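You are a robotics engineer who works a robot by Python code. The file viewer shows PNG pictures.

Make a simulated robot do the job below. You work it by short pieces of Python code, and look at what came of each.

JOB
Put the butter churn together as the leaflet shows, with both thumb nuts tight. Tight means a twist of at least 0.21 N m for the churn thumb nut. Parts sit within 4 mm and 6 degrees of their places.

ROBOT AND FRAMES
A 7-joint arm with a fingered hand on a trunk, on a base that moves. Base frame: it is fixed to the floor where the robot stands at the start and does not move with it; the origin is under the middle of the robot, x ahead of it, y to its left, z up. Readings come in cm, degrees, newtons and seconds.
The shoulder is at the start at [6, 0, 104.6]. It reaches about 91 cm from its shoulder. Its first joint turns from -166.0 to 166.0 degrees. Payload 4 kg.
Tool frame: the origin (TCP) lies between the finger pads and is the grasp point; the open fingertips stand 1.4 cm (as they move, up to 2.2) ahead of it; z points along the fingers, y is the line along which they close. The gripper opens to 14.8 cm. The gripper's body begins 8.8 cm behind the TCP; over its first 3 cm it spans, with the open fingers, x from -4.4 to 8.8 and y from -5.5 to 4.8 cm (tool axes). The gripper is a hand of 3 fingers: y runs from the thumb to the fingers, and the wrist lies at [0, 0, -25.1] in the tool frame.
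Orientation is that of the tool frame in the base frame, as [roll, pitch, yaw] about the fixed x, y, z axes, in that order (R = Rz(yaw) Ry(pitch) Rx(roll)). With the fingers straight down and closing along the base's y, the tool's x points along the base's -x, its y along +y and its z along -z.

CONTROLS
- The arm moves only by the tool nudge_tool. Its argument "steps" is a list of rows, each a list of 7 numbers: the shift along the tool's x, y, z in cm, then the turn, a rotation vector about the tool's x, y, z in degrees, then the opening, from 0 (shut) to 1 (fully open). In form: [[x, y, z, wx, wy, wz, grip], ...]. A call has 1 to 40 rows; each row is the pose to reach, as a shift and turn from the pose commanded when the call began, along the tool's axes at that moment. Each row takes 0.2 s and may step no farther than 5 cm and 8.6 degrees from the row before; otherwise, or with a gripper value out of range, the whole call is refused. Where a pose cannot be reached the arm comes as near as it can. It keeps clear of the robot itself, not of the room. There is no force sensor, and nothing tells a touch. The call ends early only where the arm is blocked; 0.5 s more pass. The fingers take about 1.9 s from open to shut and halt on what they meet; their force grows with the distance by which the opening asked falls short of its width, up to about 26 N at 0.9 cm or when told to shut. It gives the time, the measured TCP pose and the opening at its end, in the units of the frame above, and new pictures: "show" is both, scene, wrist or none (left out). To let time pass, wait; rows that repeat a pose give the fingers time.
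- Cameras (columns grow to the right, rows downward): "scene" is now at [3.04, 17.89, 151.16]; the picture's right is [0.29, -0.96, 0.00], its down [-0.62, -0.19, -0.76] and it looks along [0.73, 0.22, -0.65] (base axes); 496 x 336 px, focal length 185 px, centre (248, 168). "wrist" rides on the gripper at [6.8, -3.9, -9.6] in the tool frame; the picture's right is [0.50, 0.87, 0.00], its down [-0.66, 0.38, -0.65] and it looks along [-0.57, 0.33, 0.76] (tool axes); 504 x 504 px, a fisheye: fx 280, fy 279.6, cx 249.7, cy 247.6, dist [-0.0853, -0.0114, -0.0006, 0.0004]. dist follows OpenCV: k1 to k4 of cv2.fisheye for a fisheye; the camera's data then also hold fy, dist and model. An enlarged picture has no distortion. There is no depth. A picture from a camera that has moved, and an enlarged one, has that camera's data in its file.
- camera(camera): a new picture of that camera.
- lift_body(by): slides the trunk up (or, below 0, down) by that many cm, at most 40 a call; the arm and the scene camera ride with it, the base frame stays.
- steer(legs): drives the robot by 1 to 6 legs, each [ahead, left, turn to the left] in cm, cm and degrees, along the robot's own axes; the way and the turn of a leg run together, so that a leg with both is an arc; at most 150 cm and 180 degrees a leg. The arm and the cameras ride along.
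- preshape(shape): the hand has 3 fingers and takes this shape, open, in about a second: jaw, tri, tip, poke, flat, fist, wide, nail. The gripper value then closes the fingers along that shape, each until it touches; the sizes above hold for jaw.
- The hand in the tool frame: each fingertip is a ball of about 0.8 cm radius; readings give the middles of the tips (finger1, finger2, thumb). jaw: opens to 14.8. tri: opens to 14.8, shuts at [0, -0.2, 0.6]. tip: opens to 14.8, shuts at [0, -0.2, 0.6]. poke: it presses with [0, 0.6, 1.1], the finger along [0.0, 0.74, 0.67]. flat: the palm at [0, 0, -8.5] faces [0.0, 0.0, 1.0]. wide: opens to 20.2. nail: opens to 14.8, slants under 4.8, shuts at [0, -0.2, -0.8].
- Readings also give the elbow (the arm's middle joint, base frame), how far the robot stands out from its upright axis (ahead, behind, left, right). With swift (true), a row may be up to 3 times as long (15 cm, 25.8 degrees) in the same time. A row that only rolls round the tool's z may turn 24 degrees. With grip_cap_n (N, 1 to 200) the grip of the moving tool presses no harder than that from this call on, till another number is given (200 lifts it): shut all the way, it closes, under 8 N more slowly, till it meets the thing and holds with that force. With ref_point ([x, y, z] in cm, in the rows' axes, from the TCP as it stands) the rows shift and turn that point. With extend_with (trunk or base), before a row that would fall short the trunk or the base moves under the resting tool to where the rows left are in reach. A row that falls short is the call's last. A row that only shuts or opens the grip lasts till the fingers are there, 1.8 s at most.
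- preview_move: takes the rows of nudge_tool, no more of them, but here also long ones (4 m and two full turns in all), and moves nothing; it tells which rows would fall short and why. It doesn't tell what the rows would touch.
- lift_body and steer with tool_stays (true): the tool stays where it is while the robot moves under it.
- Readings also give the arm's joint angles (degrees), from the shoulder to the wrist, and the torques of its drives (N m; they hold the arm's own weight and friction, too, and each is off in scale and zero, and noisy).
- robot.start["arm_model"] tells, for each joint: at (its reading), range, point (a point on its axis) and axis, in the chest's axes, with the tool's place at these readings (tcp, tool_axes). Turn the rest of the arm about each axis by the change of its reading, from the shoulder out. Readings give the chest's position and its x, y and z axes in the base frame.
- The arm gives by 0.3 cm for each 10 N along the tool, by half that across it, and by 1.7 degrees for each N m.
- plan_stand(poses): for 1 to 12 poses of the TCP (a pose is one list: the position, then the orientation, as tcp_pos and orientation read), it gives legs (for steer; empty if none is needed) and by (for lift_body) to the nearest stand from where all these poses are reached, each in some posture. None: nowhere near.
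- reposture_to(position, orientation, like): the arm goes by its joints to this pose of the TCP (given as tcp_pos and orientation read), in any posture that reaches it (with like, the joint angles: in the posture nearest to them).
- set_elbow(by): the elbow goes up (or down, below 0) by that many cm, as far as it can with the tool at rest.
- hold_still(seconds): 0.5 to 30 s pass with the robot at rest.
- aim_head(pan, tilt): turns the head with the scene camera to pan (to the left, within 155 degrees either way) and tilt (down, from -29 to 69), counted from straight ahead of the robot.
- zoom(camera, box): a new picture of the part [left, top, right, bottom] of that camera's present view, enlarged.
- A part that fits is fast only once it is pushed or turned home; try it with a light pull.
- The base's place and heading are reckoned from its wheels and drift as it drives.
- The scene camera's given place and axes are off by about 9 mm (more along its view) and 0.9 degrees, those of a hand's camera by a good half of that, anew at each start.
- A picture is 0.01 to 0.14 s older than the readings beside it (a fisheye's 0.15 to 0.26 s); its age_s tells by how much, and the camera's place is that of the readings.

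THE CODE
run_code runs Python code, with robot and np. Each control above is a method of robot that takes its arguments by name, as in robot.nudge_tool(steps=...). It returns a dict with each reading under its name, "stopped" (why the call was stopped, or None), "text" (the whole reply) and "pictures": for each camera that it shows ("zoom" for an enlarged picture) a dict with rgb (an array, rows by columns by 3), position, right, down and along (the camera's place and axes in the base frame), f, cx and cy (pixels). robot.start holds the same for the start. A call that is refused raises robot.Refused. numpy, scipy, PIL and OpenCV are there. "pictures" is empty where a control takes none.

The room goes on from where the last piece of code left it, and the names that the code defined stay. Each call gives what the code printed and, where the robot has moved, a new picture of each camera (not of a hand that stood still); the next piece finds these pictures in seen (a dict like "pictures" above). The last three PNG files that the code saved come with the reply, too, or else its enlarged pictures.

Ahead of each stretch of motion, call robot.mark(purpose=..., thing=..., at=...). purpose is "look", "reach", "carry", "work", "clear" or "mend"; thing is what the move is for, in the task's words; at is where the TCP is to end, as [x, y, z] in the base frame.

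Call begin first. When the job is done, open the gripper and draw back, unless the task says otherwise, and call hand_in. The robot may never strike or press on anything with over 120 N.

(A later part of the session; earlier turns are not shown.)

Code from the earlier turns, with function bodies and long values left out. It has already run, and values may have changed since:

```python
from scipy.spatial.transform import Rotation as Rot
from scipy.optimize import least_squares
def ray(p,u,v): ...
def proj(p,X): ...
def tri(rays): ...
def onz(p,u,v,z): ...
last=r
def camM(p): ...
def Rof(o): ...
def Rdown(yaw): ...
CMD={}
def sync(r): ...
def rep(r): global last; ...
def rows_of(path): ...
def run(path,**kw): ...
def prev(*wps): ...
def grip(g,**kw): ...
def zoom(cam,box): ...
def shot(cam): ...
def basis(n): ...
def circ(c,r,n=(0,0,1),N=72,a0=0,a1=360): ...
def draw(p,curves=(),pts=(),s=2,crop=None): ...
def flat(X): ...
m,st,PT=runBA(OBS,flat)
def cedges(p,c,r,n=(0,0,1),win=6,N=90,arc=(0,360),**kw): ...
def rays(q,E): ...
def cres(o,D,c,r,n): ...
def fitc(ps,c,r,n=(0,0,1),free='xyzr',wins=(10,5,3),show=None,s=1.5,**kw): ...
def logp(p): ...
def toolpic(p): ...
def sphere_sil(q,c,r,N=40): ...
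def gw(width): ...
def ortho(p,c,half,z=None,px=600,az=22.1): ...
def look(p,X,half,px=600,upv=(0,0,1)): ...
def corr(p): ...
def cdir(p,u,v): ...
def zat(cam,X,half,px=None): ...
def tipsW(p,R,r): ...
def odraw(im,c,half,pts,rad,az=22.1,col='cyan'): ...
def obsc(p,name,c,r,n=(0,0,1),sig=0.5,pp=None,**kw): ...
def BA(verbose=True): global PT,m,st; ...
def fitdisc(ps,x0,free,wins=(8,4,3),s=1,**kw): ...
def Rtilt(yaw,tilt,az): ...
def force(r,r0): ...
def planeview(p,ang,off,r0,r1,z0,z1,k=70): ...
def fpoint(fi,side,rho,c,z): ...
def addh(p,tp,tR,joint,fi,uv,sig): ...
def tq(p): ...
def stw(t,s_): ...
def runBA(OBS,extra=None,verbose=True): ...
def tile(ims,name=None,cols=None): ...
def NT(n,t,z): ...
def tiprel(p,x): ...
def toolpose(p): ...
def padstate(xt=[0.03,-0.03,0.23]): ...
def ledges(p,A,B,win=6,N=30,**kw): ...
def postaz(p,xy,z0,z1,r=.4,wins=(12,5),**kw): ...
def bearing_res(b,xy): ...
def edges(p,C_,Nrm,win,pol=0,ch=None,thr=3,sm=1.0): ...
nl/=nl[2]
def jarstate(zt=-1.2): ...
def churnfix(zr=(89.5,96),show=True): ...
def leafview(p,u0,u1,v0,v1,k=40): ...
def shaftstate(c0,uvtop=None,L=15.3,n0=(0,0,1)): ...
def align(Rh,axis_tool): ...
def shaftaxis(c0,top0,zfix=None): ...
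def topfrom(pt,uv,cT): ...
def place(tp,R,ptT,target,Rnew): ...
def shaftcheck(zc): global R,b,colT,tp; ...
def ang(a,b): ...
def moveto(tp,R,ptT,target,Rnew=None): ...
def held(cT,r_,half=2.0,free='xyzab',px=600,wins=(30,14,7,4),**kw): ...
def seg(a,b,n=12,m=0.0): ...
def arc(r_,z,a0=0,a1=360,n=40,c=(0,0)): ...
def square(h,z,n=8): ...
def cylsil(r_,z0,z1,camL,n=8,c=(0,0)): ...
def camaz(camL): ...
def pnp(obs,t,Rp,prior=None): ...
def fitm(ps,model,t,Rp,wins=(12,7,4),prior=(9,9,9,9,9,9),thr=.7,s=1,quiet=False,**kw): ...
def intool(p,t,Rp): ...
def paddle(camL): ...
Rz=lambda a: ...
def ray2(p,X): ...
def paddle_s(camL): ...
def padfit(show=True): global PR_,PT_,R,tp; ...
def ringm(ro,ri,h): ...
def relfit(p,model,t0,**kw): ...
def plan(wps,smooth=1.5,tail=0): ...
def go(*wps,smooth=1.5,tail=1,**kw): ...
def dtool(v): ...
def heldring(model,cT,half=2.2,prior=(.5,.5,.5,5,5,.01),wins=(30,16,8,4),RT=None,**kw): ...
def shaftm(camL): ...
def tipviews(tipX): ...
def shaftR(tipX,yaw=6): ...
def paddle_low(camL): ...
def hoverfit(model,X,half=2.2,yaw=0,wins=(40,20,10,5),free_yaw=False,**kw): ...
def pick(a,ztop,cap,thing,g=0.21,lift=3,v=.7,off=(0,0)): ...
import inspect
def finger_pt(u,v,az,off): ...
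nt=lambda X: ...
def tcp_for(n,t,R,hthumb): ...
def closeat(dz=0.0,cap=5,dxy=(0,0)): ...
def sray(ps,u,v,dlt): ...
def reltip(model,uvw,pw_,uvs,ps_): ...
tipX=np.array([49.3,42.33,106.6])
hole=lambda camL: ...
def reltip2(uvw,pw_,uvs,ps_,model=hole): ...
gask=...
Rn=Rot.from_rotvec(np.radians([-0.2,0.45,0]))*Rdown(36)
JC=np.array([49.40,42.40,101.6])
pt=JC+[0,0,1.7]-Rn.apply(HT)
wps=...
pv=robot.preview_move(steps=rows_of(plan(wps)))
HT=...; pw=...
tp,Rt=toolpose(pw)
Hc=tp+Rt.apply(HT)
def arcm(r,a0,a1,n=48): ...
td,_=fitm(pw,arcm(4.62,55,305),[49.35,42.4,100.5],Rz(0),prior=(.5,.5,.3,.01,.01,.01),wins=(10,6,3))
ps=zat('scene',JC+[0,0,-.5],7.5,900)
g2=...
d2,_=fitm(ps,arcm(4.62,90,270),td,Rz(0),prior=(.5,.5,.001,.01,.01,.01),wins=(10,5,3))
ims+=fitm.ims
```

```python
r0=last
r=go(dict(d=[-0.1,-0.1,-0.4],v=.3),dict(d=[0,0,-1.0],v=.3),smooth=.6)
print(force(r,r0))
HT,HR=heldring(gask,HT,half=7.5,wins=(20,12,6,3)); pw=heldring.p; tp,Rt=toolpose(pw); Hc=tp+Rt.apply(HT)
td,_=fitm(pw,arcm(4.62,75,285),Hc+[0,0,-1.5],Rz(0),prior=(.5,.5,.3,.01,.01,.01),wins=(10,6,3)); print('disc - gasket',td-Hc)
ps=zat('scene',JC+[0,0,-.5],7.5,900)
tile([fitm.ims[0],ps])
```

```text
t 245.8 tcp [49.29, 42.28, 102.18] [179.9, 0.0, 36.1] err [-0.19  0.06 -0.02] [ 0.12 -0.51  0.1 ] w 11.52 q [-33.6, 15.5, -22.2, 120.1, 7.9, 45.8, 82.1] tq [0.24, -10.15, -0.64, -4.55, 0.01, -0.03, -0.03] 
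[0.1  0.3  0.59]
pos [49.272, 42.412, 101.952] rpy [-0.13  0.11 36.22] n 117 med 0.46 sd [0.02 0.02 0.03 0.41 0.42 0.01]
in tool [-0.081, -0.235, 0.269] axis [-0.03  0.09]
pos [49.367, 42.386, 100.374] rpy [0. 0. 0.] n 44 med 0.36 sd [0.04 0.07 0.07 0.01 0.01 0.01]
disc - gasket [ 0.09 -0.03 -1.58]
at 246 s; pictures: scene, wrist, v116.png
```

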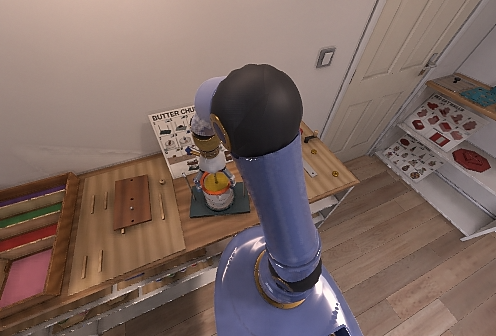

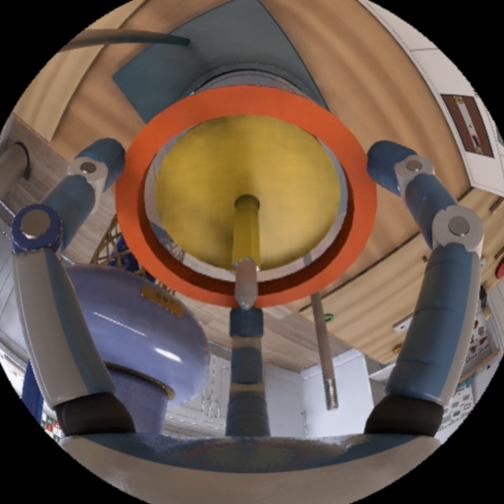

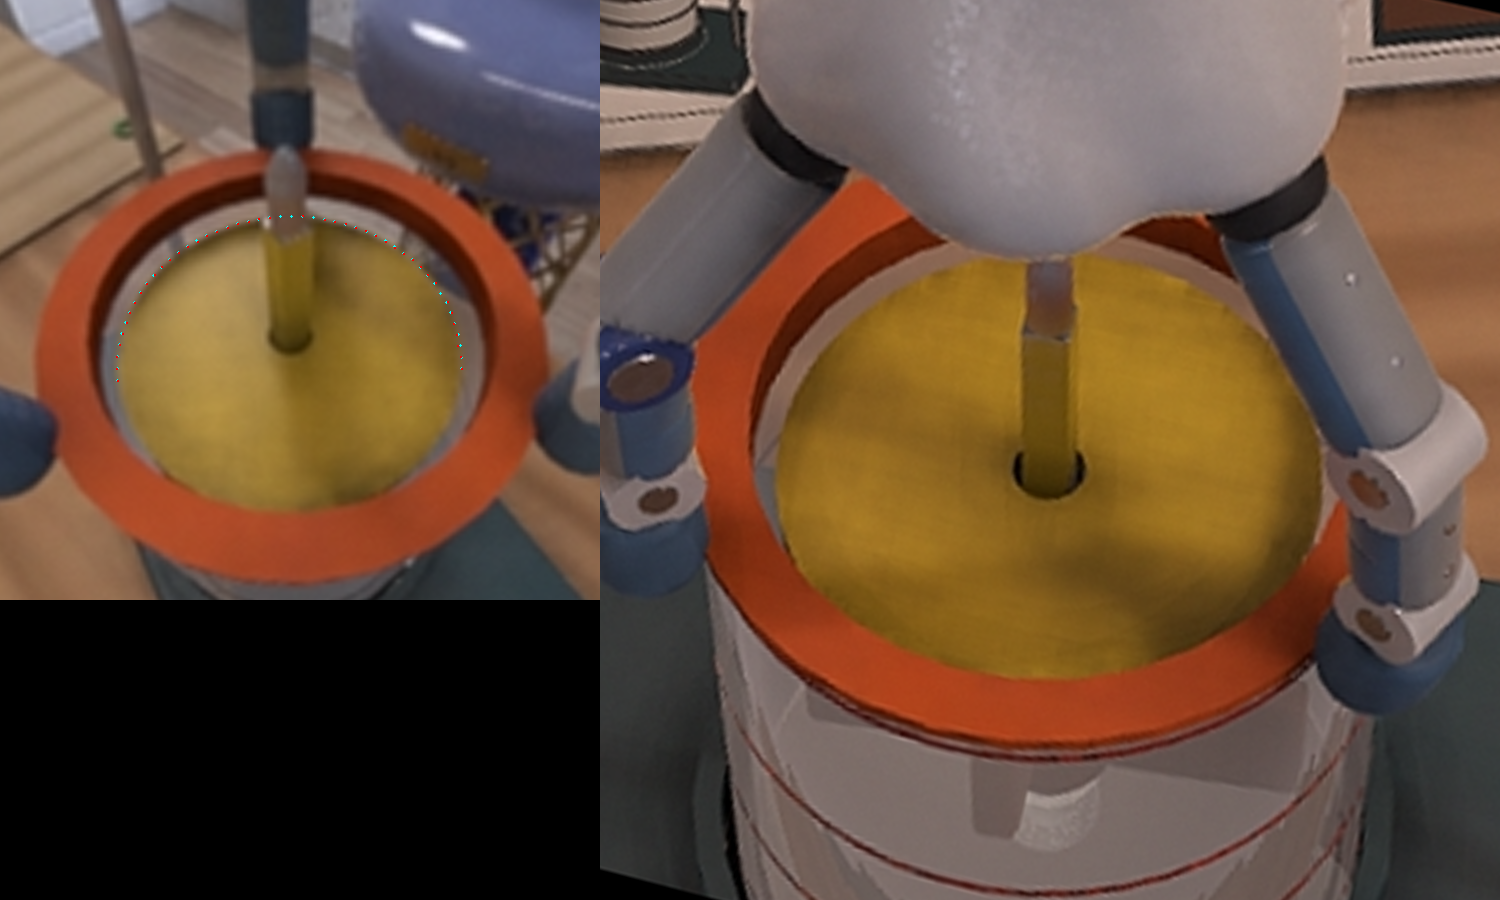

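```python
r0=last
r=go(dict(d=[0.03,0,-0.2],v=.2),smooth=.3); print(force(r,r0))
robot.mark(purpose='clear',thing='orange gasket',at=[49.4,42.3,112])
r=grip(0.92)
r=go(dict(d=[0,0,2],v=1.2),dict(d=[0,0,7.5],v=2.5),dict(d=[0,0,.6],v=.6))
pw=zat('wrist',JC,7.5,800)
x=fitc(pw,JC+[0,0,.3],6.11,free='xyzab',wins=(14,6,3),s=1); im=fitc.ims
x=fitc(pw,x[:3],4.93,free='xyzab',wins=(6,3),s=1)
pl=zat('scene',PT['lidc'],17)
tile([im[0],ortho(pl,PT['lidc'],17,z=87.2,px=850)])
```

```text
t 246.5 tcp [49.26, 42.2, 102.16] [179.9, 0.0, 36.1] err [-0.25 -0.02  0.16] [ 0.12 -0.51  0.1 ] w 11.52 q [-33.6, 15.5, -22.2, 120.2, 8.0, 45.7, 82.0] tq [0.12, -9.54, -0.59, -4.22, 0.07, 0.03, -0.02] 
[ 0.27 -0.11  1.27]
t 247.9 tcp [49.26, 42.2, 102.11] [179.9, 0.0, 36.1] err [-0.25 -0.02  0.11] [ 0.12 -0.51  0.1 ] w 13.57 q [-33.6, 15.6, -22.2, 120.2, 8.0, 45.6, 82.1] tq [0.11, -10.03, -0.73, -5.0, 0.04, -0.01, -0.01] 
tips [[6.61, 3.74, 0.56], [-6.59, 3.85, 0.65], [0.06, -7.71, 0.62]]
t 249.8 tcp [49.45, 42.31, 112.09] [179.9, -0.1, 36.1] err [-0.06  0.09 -0.01] [ 0.18 -0.59  0.1 ] w 13.64 q [-35.1, 6.5, -22.8, 111.3, 2.7, 62.7, 86.7] tq [0.0, -8.09, -0.25, -5.97, 0.06, 0.06, -0.01] 
c [49.174, 42.396, 101.952] r 6.11 tilt [-0.05 -0.05] n 90 med px 0.24
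c [49.182, 42.421, 102.014] r 4.93 tilt [0.13 0.15] n 86 med px 0.29
at 250 s; pictures: scene, wrist, v117.png
```

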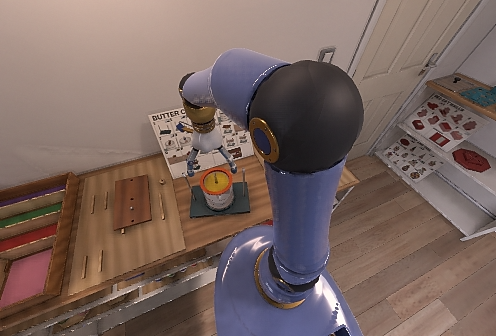

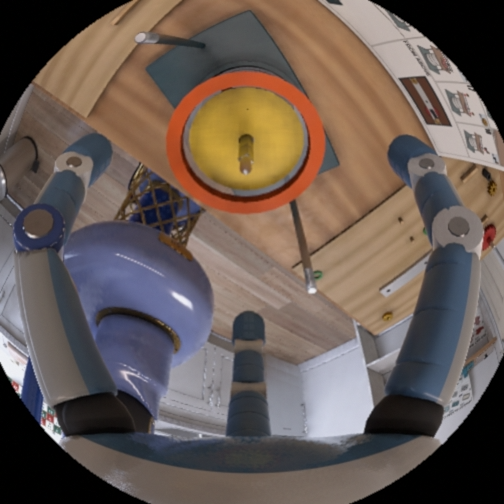

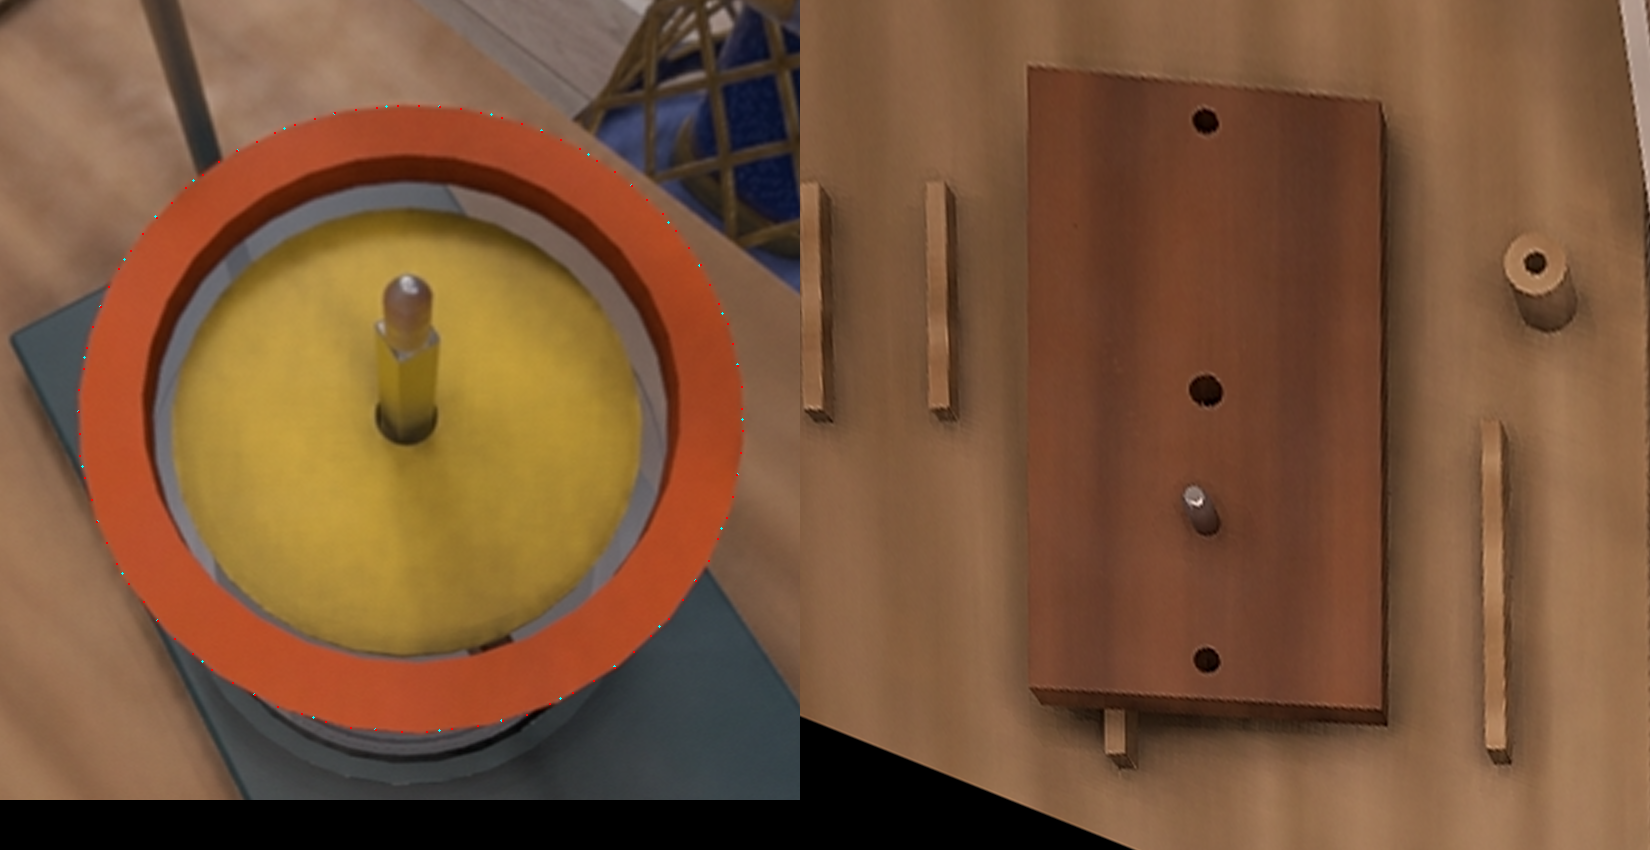

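```python
PLt=np.array([48.22,52.97,108.05]); PRt=np.array([50.47,32.09,108.05])
V={k:(zat('wrist',X,1.3,500),zat('scene',X,1.8,500)) for k,X in (('L',PLt),('R',PRt),('S',tipX))}
tile([V[k][0] for k in 'LRS']+[V[k][1] for k in 'LRS'],cols=3)
```

```text
at 250 s; pictures: v118.png
```

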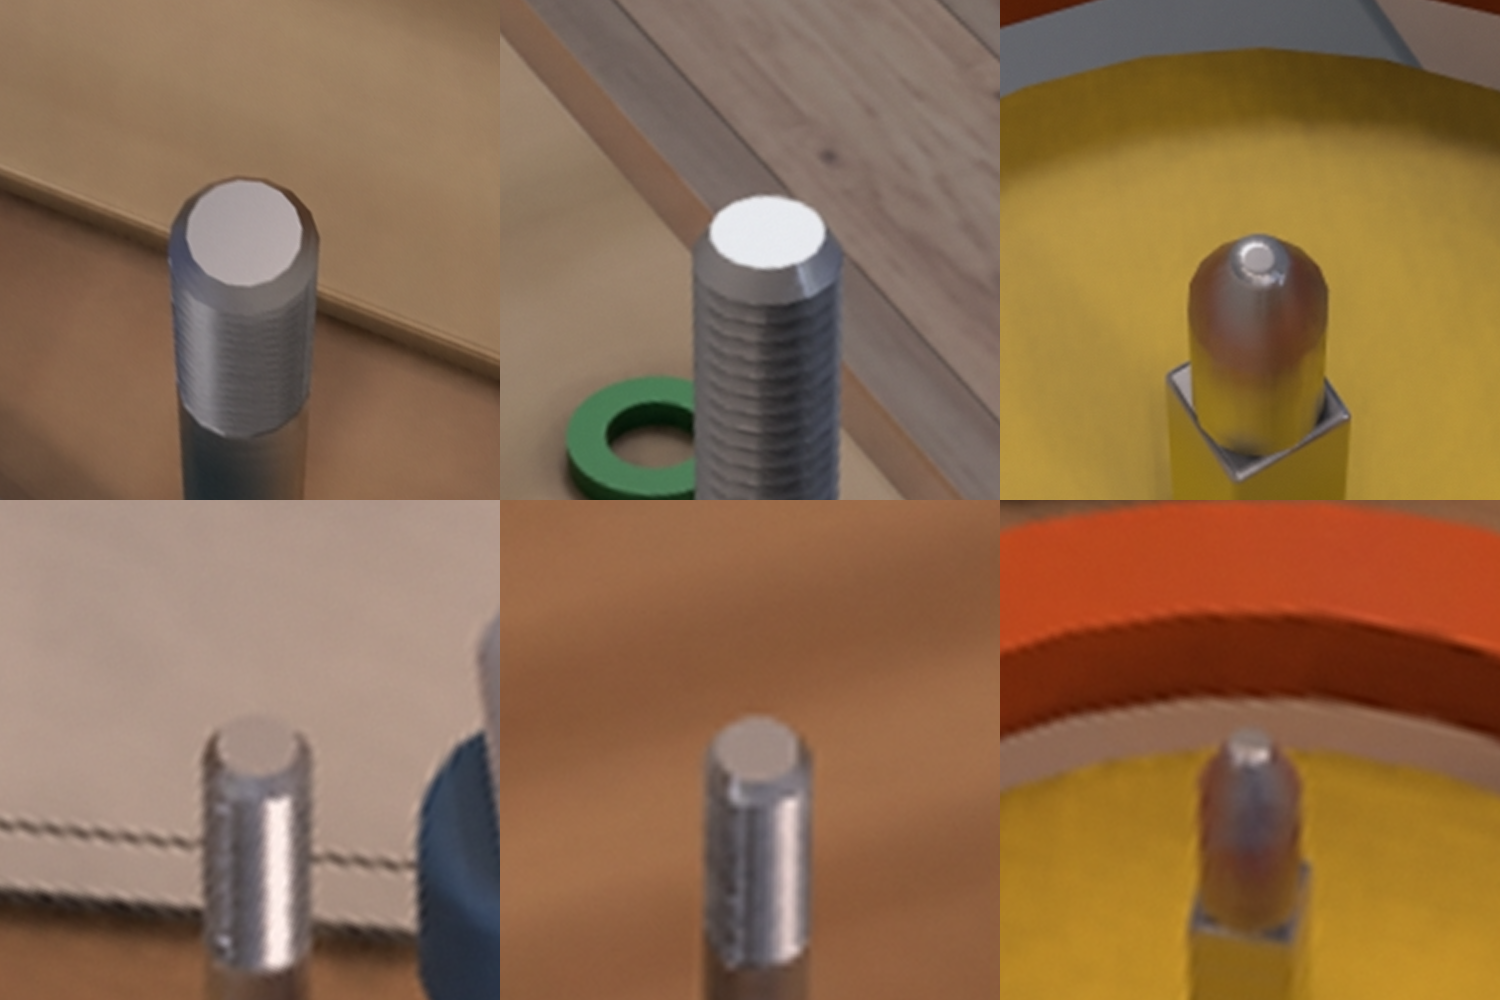

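```python
UV={'L':((245,233),(257,246)),'R':((267,232),(256,249)),'S':((258,258),(249,243))}
Q={}
for k in 'LRS':
    Q[k],e=tri([ray(corr(V[k][0]),*UV[k][0]),ray(corr(V[k][1]),*UV[k][1])]); print(k,Q[k],e,'scene on z',onz(corr(V[k][1]),*UV[k][1],108.05 if k!='S' else 106.55),'wrist on z',onz(corr(V[k][0]),*UV[k][0],108.05 if k!='S' else 106.55))
d=Q['L']-Q['R']; print(np.linalg.norm(d),np.degrees(np.arctan2(d[1],d[0])),(Q['L']+Q['R'])/2)
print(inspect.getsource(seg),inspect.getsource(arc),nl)
```

```text
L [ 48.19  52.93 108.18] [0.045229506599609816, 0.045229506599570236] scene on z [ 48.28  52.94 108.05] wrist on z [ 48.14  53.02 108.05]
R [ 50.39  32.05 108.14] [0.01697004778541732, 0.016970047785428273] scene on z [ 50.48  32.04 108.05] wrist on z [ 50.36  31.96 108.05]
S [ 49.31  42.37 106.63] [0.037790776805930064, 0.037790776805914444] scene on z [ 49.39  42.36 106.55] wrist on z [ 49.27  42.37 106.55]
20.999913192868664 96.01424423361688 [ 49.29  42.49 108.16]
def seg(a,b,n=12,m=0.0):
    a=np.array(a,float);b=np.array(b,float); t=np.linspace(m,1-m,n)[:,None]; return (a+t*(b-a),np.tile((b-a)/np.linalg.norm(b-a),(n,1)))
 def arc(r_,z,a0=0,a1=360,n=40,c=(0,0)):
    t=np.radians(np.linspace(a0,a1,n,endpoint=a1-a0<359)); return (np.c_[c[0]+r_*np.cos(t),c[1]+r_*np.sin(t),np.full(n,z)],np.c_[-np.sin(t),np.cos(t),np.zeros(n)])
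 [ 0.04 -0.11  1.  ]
at 250 s; pictures: none, as the robot has not moved
```

```python
robot.mark(purpose='reach',thing='wooden lid',at=[49.1,77.7,88.2])
r=robot.preshape(shape='wide'); CMD['g']=1.0; rep(r); print(r['fingertips'],r['width'])
w=shot('wrist')
tile([planeview(w,30,-1.0,2,13,-10,2),planeview(w,270,1.0,2,13,-10,2)])
```

```text
t 250.7 tcp [49.46, 42.3, 112.07] [179.9, 0.0, 36.1] err [-0.05  0.08 -0.03] [ 0.12 -0.51  0.1 ] w 20.12 q [-35.1, 6.6, -22.8, 111.3, 2.7, 62.7, 86.7] tq [-0.02, -8.62, -0.33, -5.73, 0.02, -0.04, -0.02] 
[[9.43, 5.37, -1.13], [-9.49, 5.41, -1.09], [0.03, -10.76, -1.17]] 20.12
at 251 s; pictures: scene, wrist, v119.png
```

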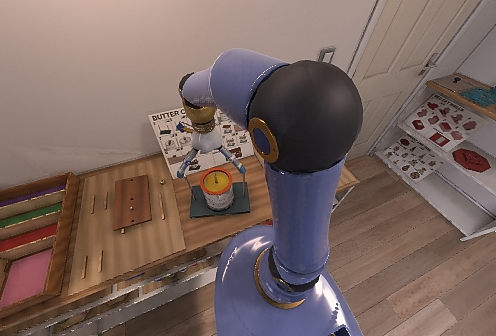

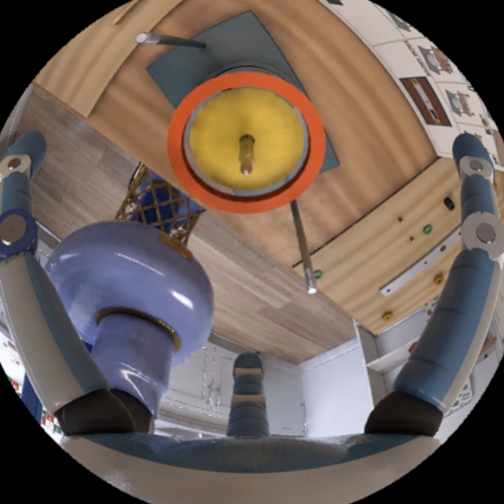

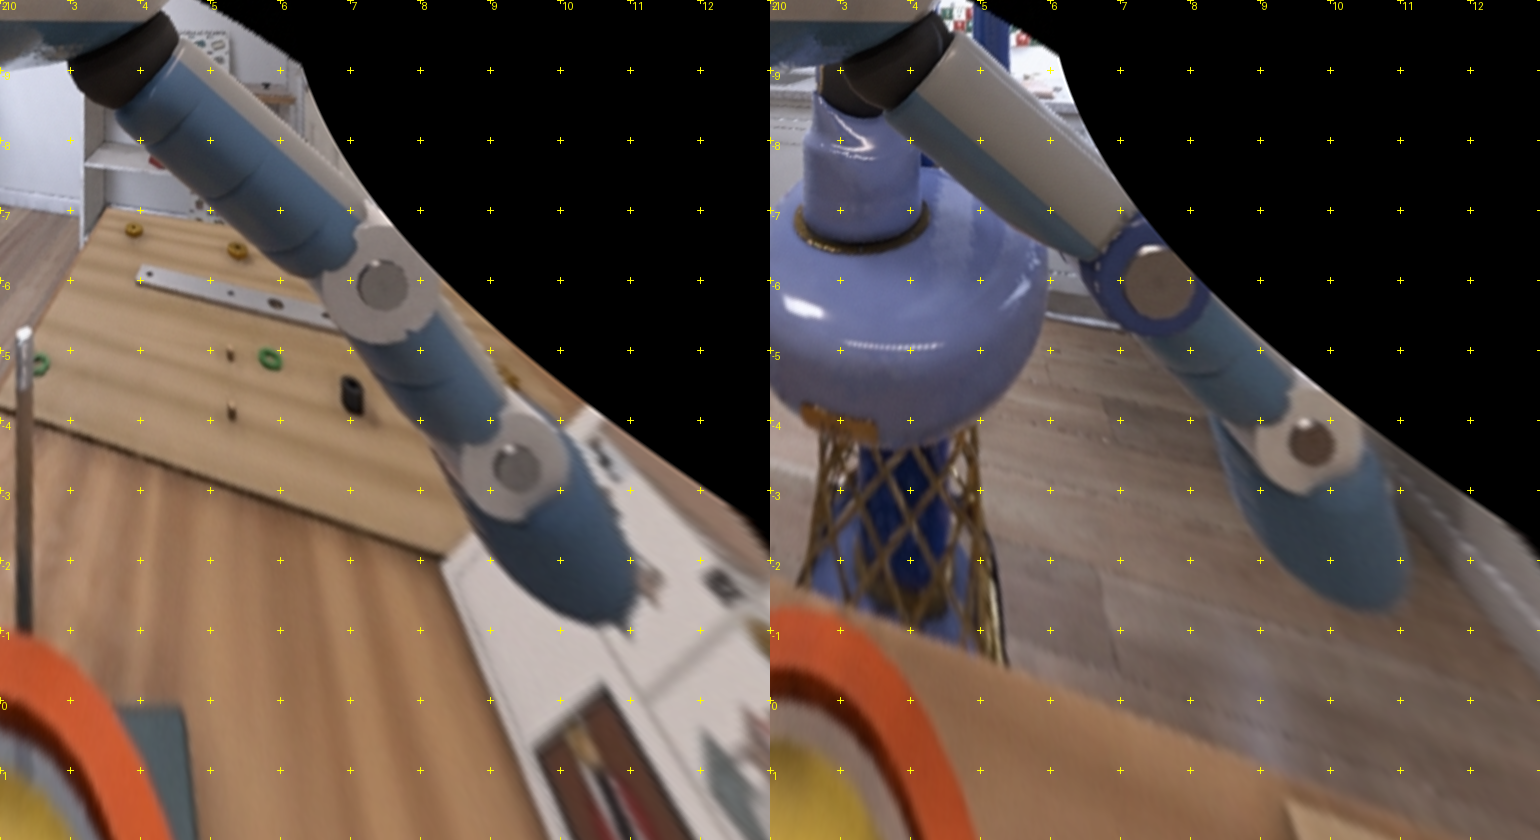

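```python
Lc=np.array([48.17,79.92,89.02])
Rl=Rtilt(22.2,6.8,292.2)
ph=Lc-Rl.apply([0,-2.35,2.4]); print(ph)
wps=[dict(p=[48.5,62,112],R=Rdown(30),v=3.8),dict(p=ph+[0,-1.5,8],R=Rl,g=.96,v=3.5),dict(p=ph+[0,0,.9],v=2.2),dict(p=ph,v=.5)]
pv=robot.preview_move(steps=rows_of(plan(wps))); print(pv['text'])
if 'every row is in reach' in pv['text']:
    r=go(*wps); print(r['fingertips'])
    LV={k:zat('wrist',PT[k],1.5,450) for k in ('lid1','lidc','lid2','stud','lidA','lidB','lidC','lidD')}
    tile(list(LV.values()),cols=4)
```

```text
[49.16 77.5  91.12]
every row is in reach
fingertips at the last pose, as now bent (base frame): [[60.0, 76.0, 91.7], [42.5, 68.9, 91.6], [45.2, 87.4, 93.7]]
t 254.7 tcp [49.42, 77.71, 91.24] [-173.4, -0.3, 22.5] err [0.26 0.21 0.12] [-0.07 -0.35  0.3 ] w 19.24 q [-44.0, 65.5, -13.6, 50.5, 20.0, 61.8, 118.8] tq [0.02, -20.01, -1.12, -5.88, 0.13, -0.02, 0.04] 
[[9.12, 5.33, -0.92], [-9.1, 5.3, -0.84], [0.0, -10.56, -1.04]]
at 255 s; pictures: scene, wrist, v120.png
```

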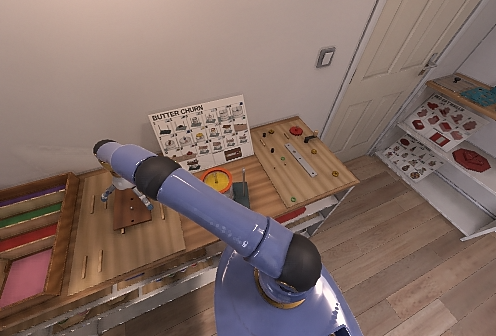

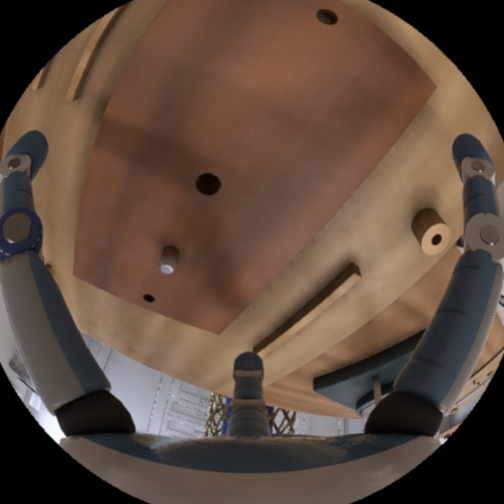

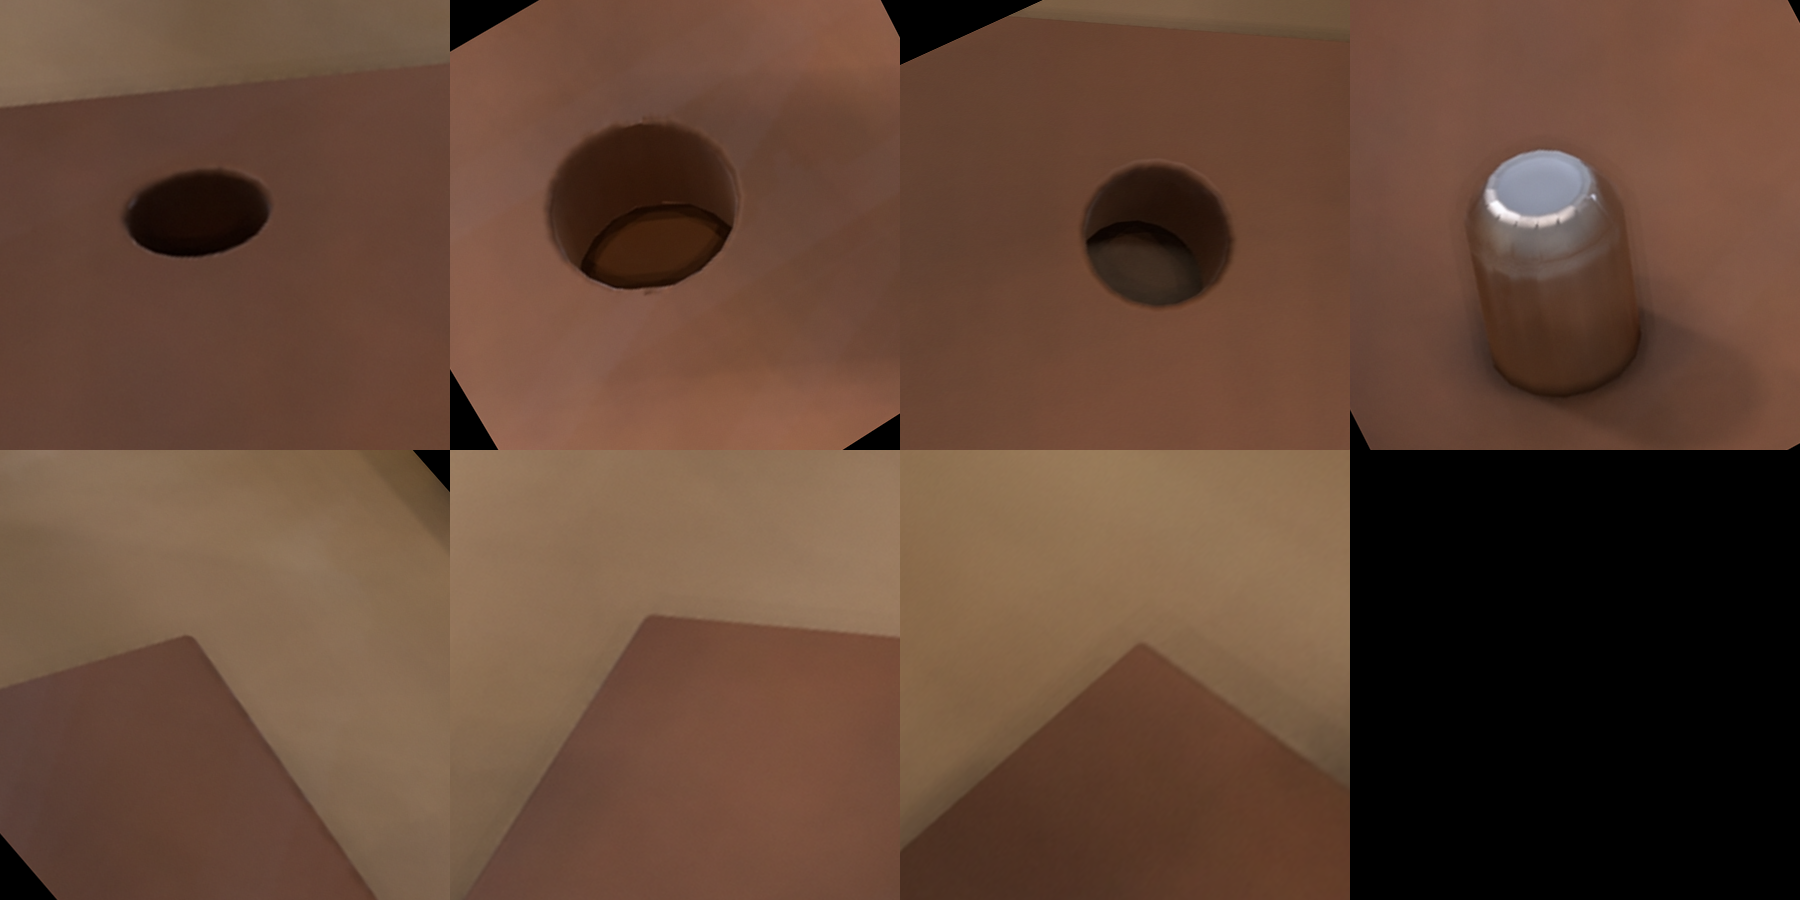

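```python
LWD,LLN=6.5,11.8
def lidparts(k):
    C={'A':(-LLN,LWD),'B':(-LLN,-LWD),'C':(LLN,-LWD),'D':(LLN,LWD)}
    if k in C:
        x,y=C[k]; return [seg((x-np.sign(x)*.2,y,0),(x-np.sign(x)*1.3,y,0),8),seg((x,y-np.sign(y)*.2,0),(x,y-np.sign(y)*1.3,0),8)]
    return [arc(*{'1':(.5,0),'c':(.63,0),'2':(.5,0)}[k],n=24,c=({'1':-10.5,'c':0,'2':10.5}[k],0))]
LK={'1':(-10.5,0,0),'c':(0,0,0),'2':(10.5,0,0),'A':(-LLN,LWD,0),'B':(-LLN,-LWD,0),'C':(LLN,-LWD,0)}
def fitmulti(views,t,Rp,wins=(30,14,6,4),prior=(9,9,9,9,9,9),thr=.7,quiet=False):
    """views: list of (picture, list of (pts,tangents))"""
    t0=np.array(t,float);R0=Rp; x=np.zeros(6); pr=np.array(prior,float); pose=lambda x:(t0+x[:3],Rot.from_rotvec(np.radians(x[3:]))*R0)
    for win in wins:
        t,Rp=pose(x); data=[]
        for p,M in views:
            q=corr(p); X=np.concatenate([a[0] for a in M]); Tn=np.concatenate([a[1] for a in M])
            C_=proj(q,t+Rp.apply(X)); T_=proj(q,t+Rp.apply(X+1e-3*Tn))-C_; T_/=np.linalg.norm(T_,axis=1)[:,None]; N_=np.c_[-T_[:,1],T_[:,0]]
            E,ok=edges(p,C_,N_,win,thr=thr); data.append((q,X[ok],N_[ok],E[ok],X))
        f=lambda x:np.concatenate([((proj(q,pose(x)[0]+pose(x)[1].apply(X))-E)*N_).sum(1) for q,X,N_,E,_ in data if len(X)])
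        fs=max(.8,win/4)
        def g(x):
            e=f(x); return np.r_[np.sign(e)*fs*np.sqrt(np.log1p((e/fs)**2))/3,x/pr]
        sol=least_squares(g,x,x_scale=[.1,.1,.1,1,1,1]); x=sol.x
    t,Rp=pose(x); e=f(x); sd=np.sqrt(np.diag(np.linalg.inv(sol.jac.T@sol.jac)))
    fitmulti.ims=[draw(v[0],[t+Rp.apply(d[4])],d[3],1) for v,d in zip(views,data)]
    if not quiet: print('pos',np.round(t,3).tolist(),'rpy',Rp.as_euler('xyz',degrees=True),'n',len(e),'med',round(float(np.median(np.abs(e))),2),'sd',sd)
    return t,Rp
def lidfit(t,Rp,keys='1c2ABC',wins=(40,20,8,4),**kw):
    vs=[(zat('wrist',t+Rp.apply(LK[k]),1.6,400),lidparts(k)) for k in keys]; lidfit.vs=vs
    t,Rp=fitmulti(vs,t,Rp,wins=wins,**kw); a,b=intool(vs[0][0],t,Rp); print('in tool',a.round(3).tolist(),(b*Rof([180,0,0]).inv()).as_rotvec(degrees=True)); return t,Rp,a,b
RL0=Rl*Rof([180,0,0])
Lt,LR,a,b=lidfit(Lc,RL0)
ims=list(fitmulti.ims)
for k,c_,r_ in (('c',(0,0),.63),('2',(10.5,0),.5)):
    p=lidfit.vs['1c2'.index(k)][0]; ims.append(draw(p,[Lt+LR.apply(arc(r_,-h,n=24,c=c_)[0]) for h in (1.0,1.2)],s=1))
tile(ims,cols=4)
```

```text
pos [48.183, 79.695, 89.152] rpy [ 6.6   0.48 22.19] n 98 med 0.48 sd [0.01 0.01 0.01 0.07 0.07 0.03]
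in tool [-0.227, -2.229, 2.352] [ 0.04 -0.7   0.27]
at 255 s; pictures: v121.png
```

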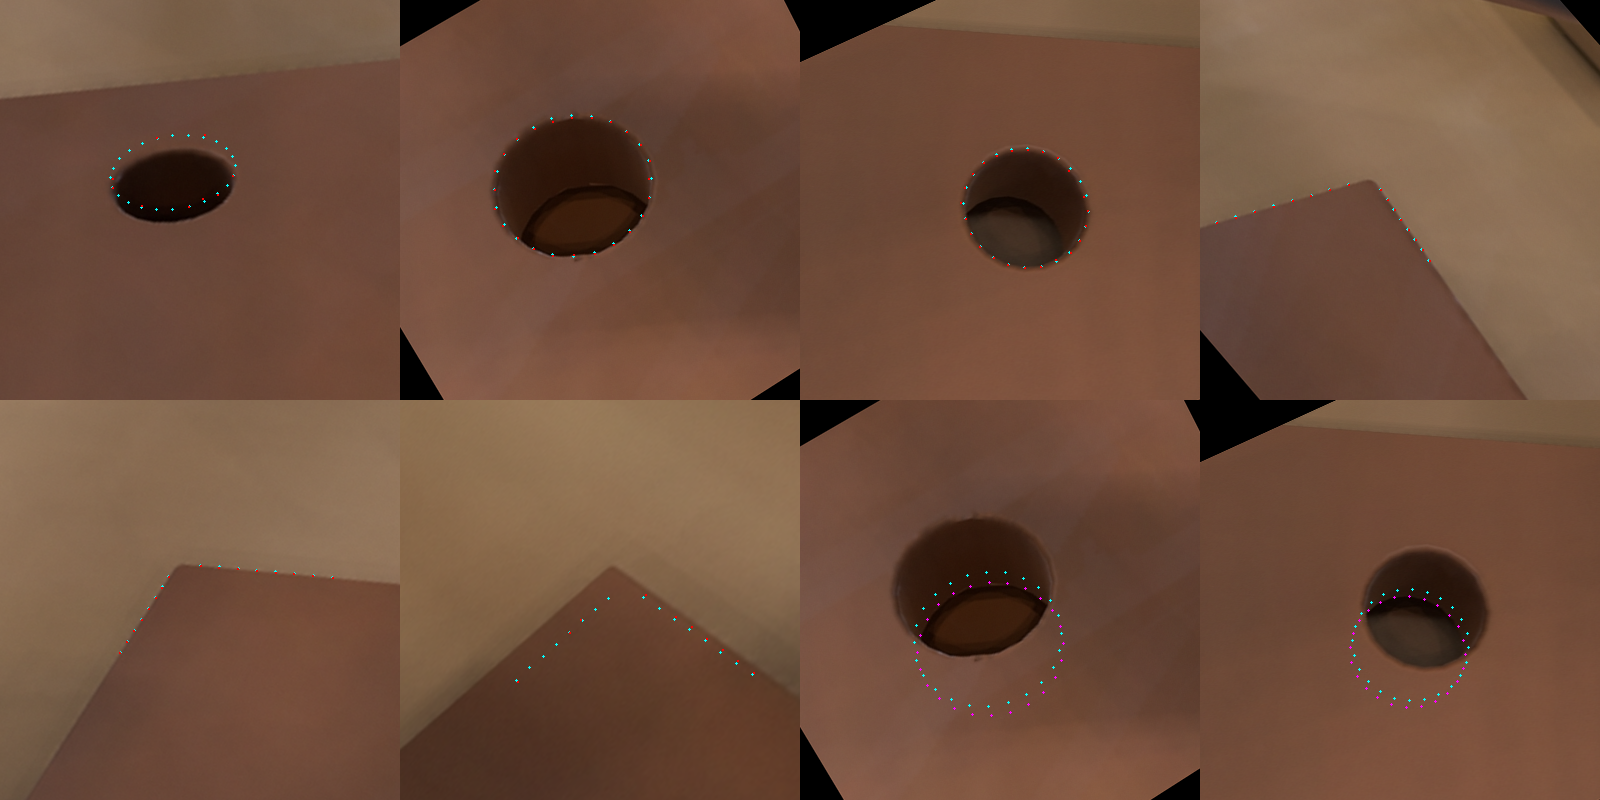

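```python
uvs={'1':(174,186),'c':(173,187),'2':(226,208),'A':(173,177),'B':(176,163),'C':(212,163)}
def res(x):
    R_=Rot.from_rotvec(np.radians(x[3:6]))*LR; t_=Lt+x[:3]; L_,W_=x[6:8]
    P={'1':(-10.5,0,0),'c':(0,0,0),'2':(10.5,0,0),'A':(-L_,W_,0),'B':(-L_,-W_,0),'C':(L_,-W_,0)}
    return np.concatenate([proj(corr(v[0]),(t_+R_.apply(P[k]))[None])[0]-uvs[k] for k,v in zip('1c2ABC',lidfit.vs)])
sol=least_squares(res,[0,0,0,0,0,0,11.9,6.5]); print(sol.x,res(sol.x))
LLN,LWD=sol.x[6:8]; LK.update(A=(-LLN,LWD,0),B=(-LLN,-LWD,0),C=(LLN,-LWD,0))
Lt,LR,a,b=lidfit(Lt+sol.x[:3],Rot.from_rotvec(np.radians(sol.x[3:6]))*LR,wins=(10,6,4))
tile(fitmulti.ims,cols=3)
print('low edge top',Lt+LR.apply([0,-LWD,0]),'bottom',Lt+LR.apply([0,-LWD,-1.2]))
```

```text
[-0.01 -0.   -0.07  0.13 -0.36  0.   12.01  6.59] [-0.78 -0.45 -0.08  0.19 -0.16  0.27  0.39  0.11  0.39  0.24 -0.1  -0.19]
pos [48.155, 79.693, 89.084] rpy [ 6.58  0.01 22.24] n 117 med 0.55 sd [0.01 0.01 0.01 0.06 0.05 0.03]
in tool [-0.254, -2.231, 2.421] [ 0.01 -0.24  0.17]
low edge top [50.63 73.63 88.33] bottom [50.58 73.76 87.14]
at 255 s; pictures: v122.png
```

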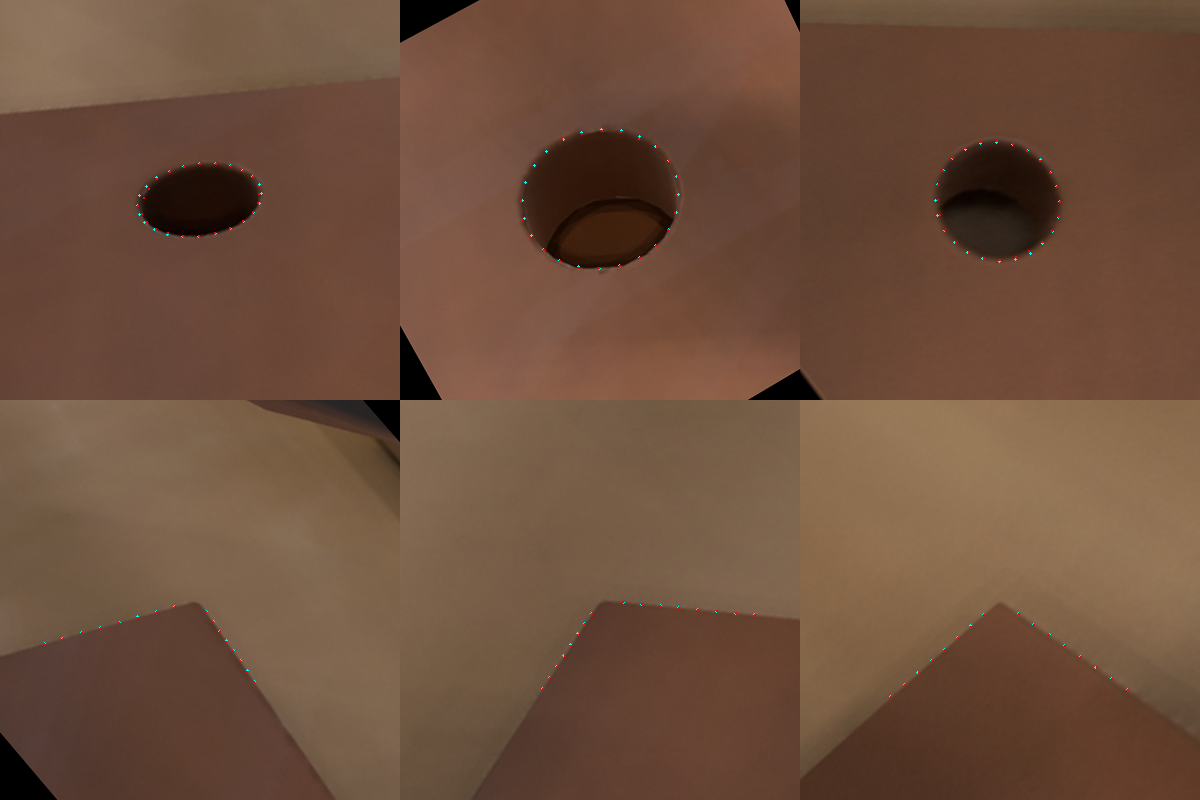

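```python
r0=last
Rn=CMD['R']*Rot.from_rotvec(np.radians([0.0,-0.2,0.15]))
dl=dtool([a[0],a[1]+2.47,0]); dz=dtool([0,0,a[2]+0.62])
r=go(dict(d=dl+dz*.4,R=Rn,v=.6),dict(d=dz*.6,v=.5),smooth=1)
print(force(r,r0),r['fingertips'])
Lt,LR,a,b=lidfit(Lt,LR,keys='1c2AB',wins=(30,14,6,4))
tp,Rt=toolpose(lidfit.vs[0][0]); tipw=[tp+Rt.apply(f) for f in r['fingertips']]
tile(fitmulti.ims[:3]+[zat('wrist',tipw[0],2.2,400),zat('wrist',tipw[1],2.2,400),zat('wrist',tipw[2],2.2,400),zat('scene',tipw[1],2.5,400),zat('scene',tipw[2],2.5,400)],cols=4)
```

```text
t 256.5 tcp [48.9, 77.62, 88.17] [-173.4, -0.3, 22.0] err [0.02 0.11 0.09] [ 0.01 -0.55 -0.07] w 19.24 q [-44.3, 68.0, -13.3, 50.9, 20.4, 58.8, 119.1] tq [0.23, -20.72, -1.15, -5.38, 0.12, -0.16, -0.05] 
[-0.32 -0.18  0.13] [[9.12, 5.33, -0.92], [-9.1, 5.3, -0.84], [0.0, -10.56, -1.04]]
pos [48.159, 79.656, 89.078] rpy [ 6.52  0.1  22.3 ] n 89 med 0.71 sd [0.01 0.01 0.01 0.07 0.07 0.04]
in tool [0.124, -2.293, -0.581] [ 0.03 -0.28 -0.27]
at 257 s; pictures: scene, wrist, v123.png
```

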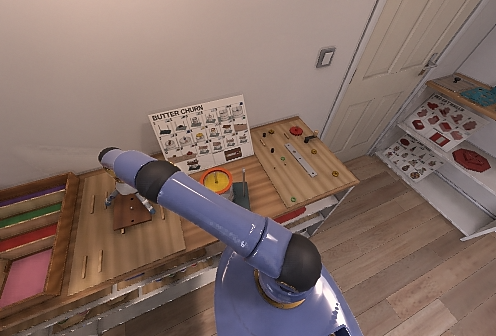

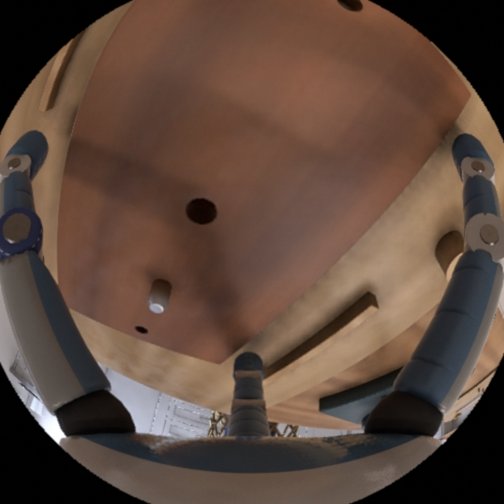

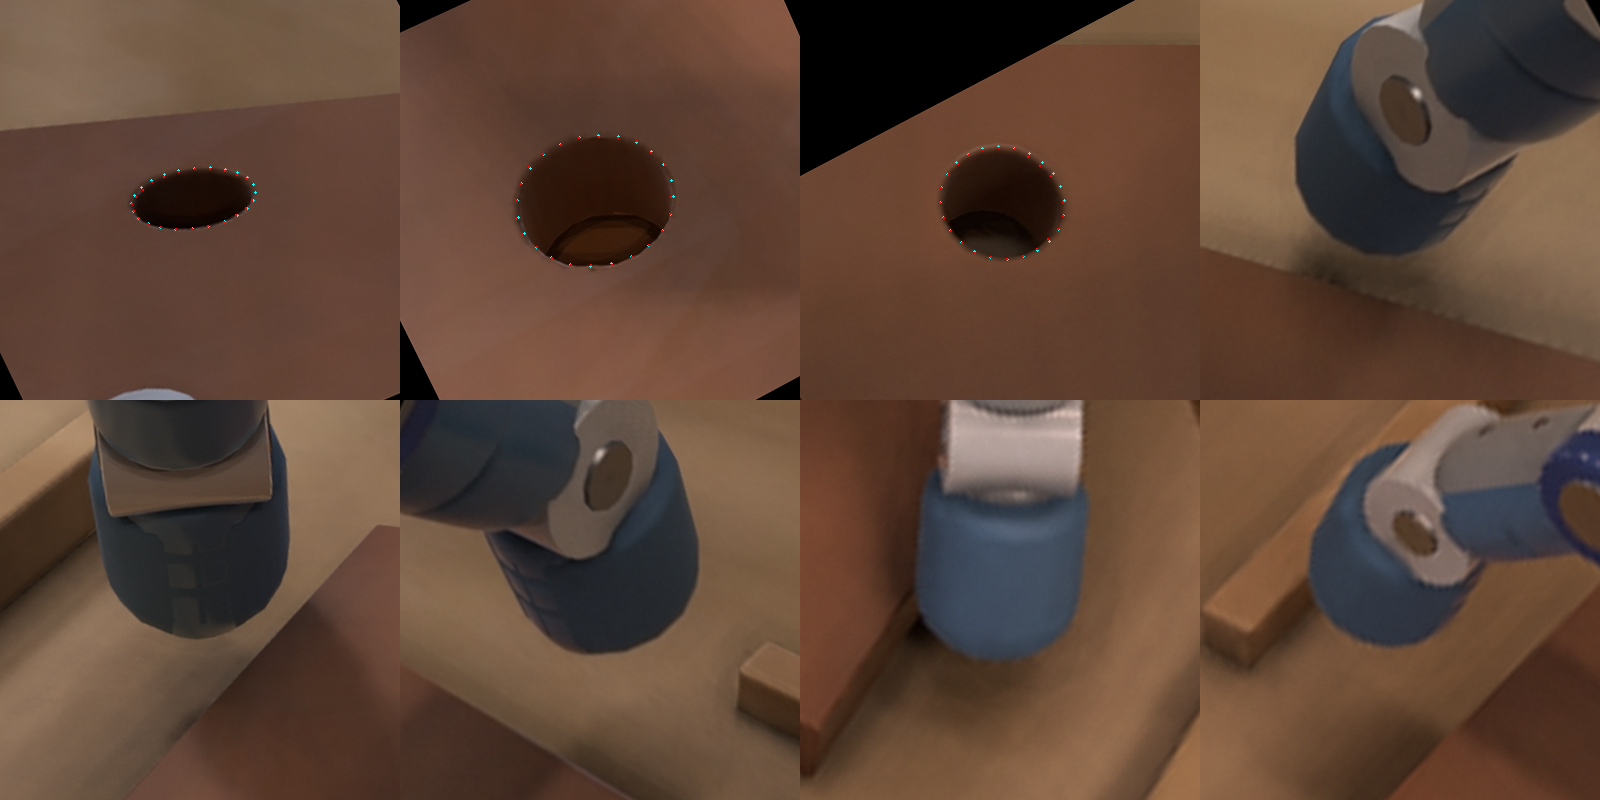

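```python
r0=last
r=closeat(0.12,12,(0.05,0.2))
print(force(r,r0))
Lt,LR,a,b=lidfit(Lt,LR,keys='1c2AB',wins=(40,20,8,4))
tp,Rt=toolpose(lidfit.vs[0][0]); tipw=[tp+Rt.apply(f) for f in r['fingertips']]
tile(fitmulti.ims[:3]+[zat('wrist',tipw[0],2.2,400),zat('wrist',tipw[1],2.2,400),zat('wrist',tipw[2],2.2,400),zat('scene',tipw[1],2.5,400),zat('scene',tipw[2],2.5,400)],cols=4)
```

```text
t 258.0 tcp [49.05, 77.46, 88.01] [-173.4, -0.3, 22.0] err [0.06 0.1  0.08] [ 0.01 -0.55 -0.07] w 17.31 q [-44.1, 68.1, -13.3, 51.2, 20.4, 58.5, 118.8] tq [-0.64, -20.45, -0.84, -5.82, 0.4, -0.26, 0.03] 
tips [[8.01, 4.7, 0.04], [-8.09, 4.7, -0.13], [-0.01, -9.96, -0.65]]
[ 0.61 -1.17  0.29]
pos [48.125, 79.617, 89.015] rpy [ 6.6   0.06 22.27] n 83 med 0.71 sd [0.01 0.01 0.01 0.12 0.11 0.04]
in tool [-0.042, -2.602, -0.774] [ 0.07 -0.3  -0.23]
at 258 s; pictures: scene, wrist, v124.png
```

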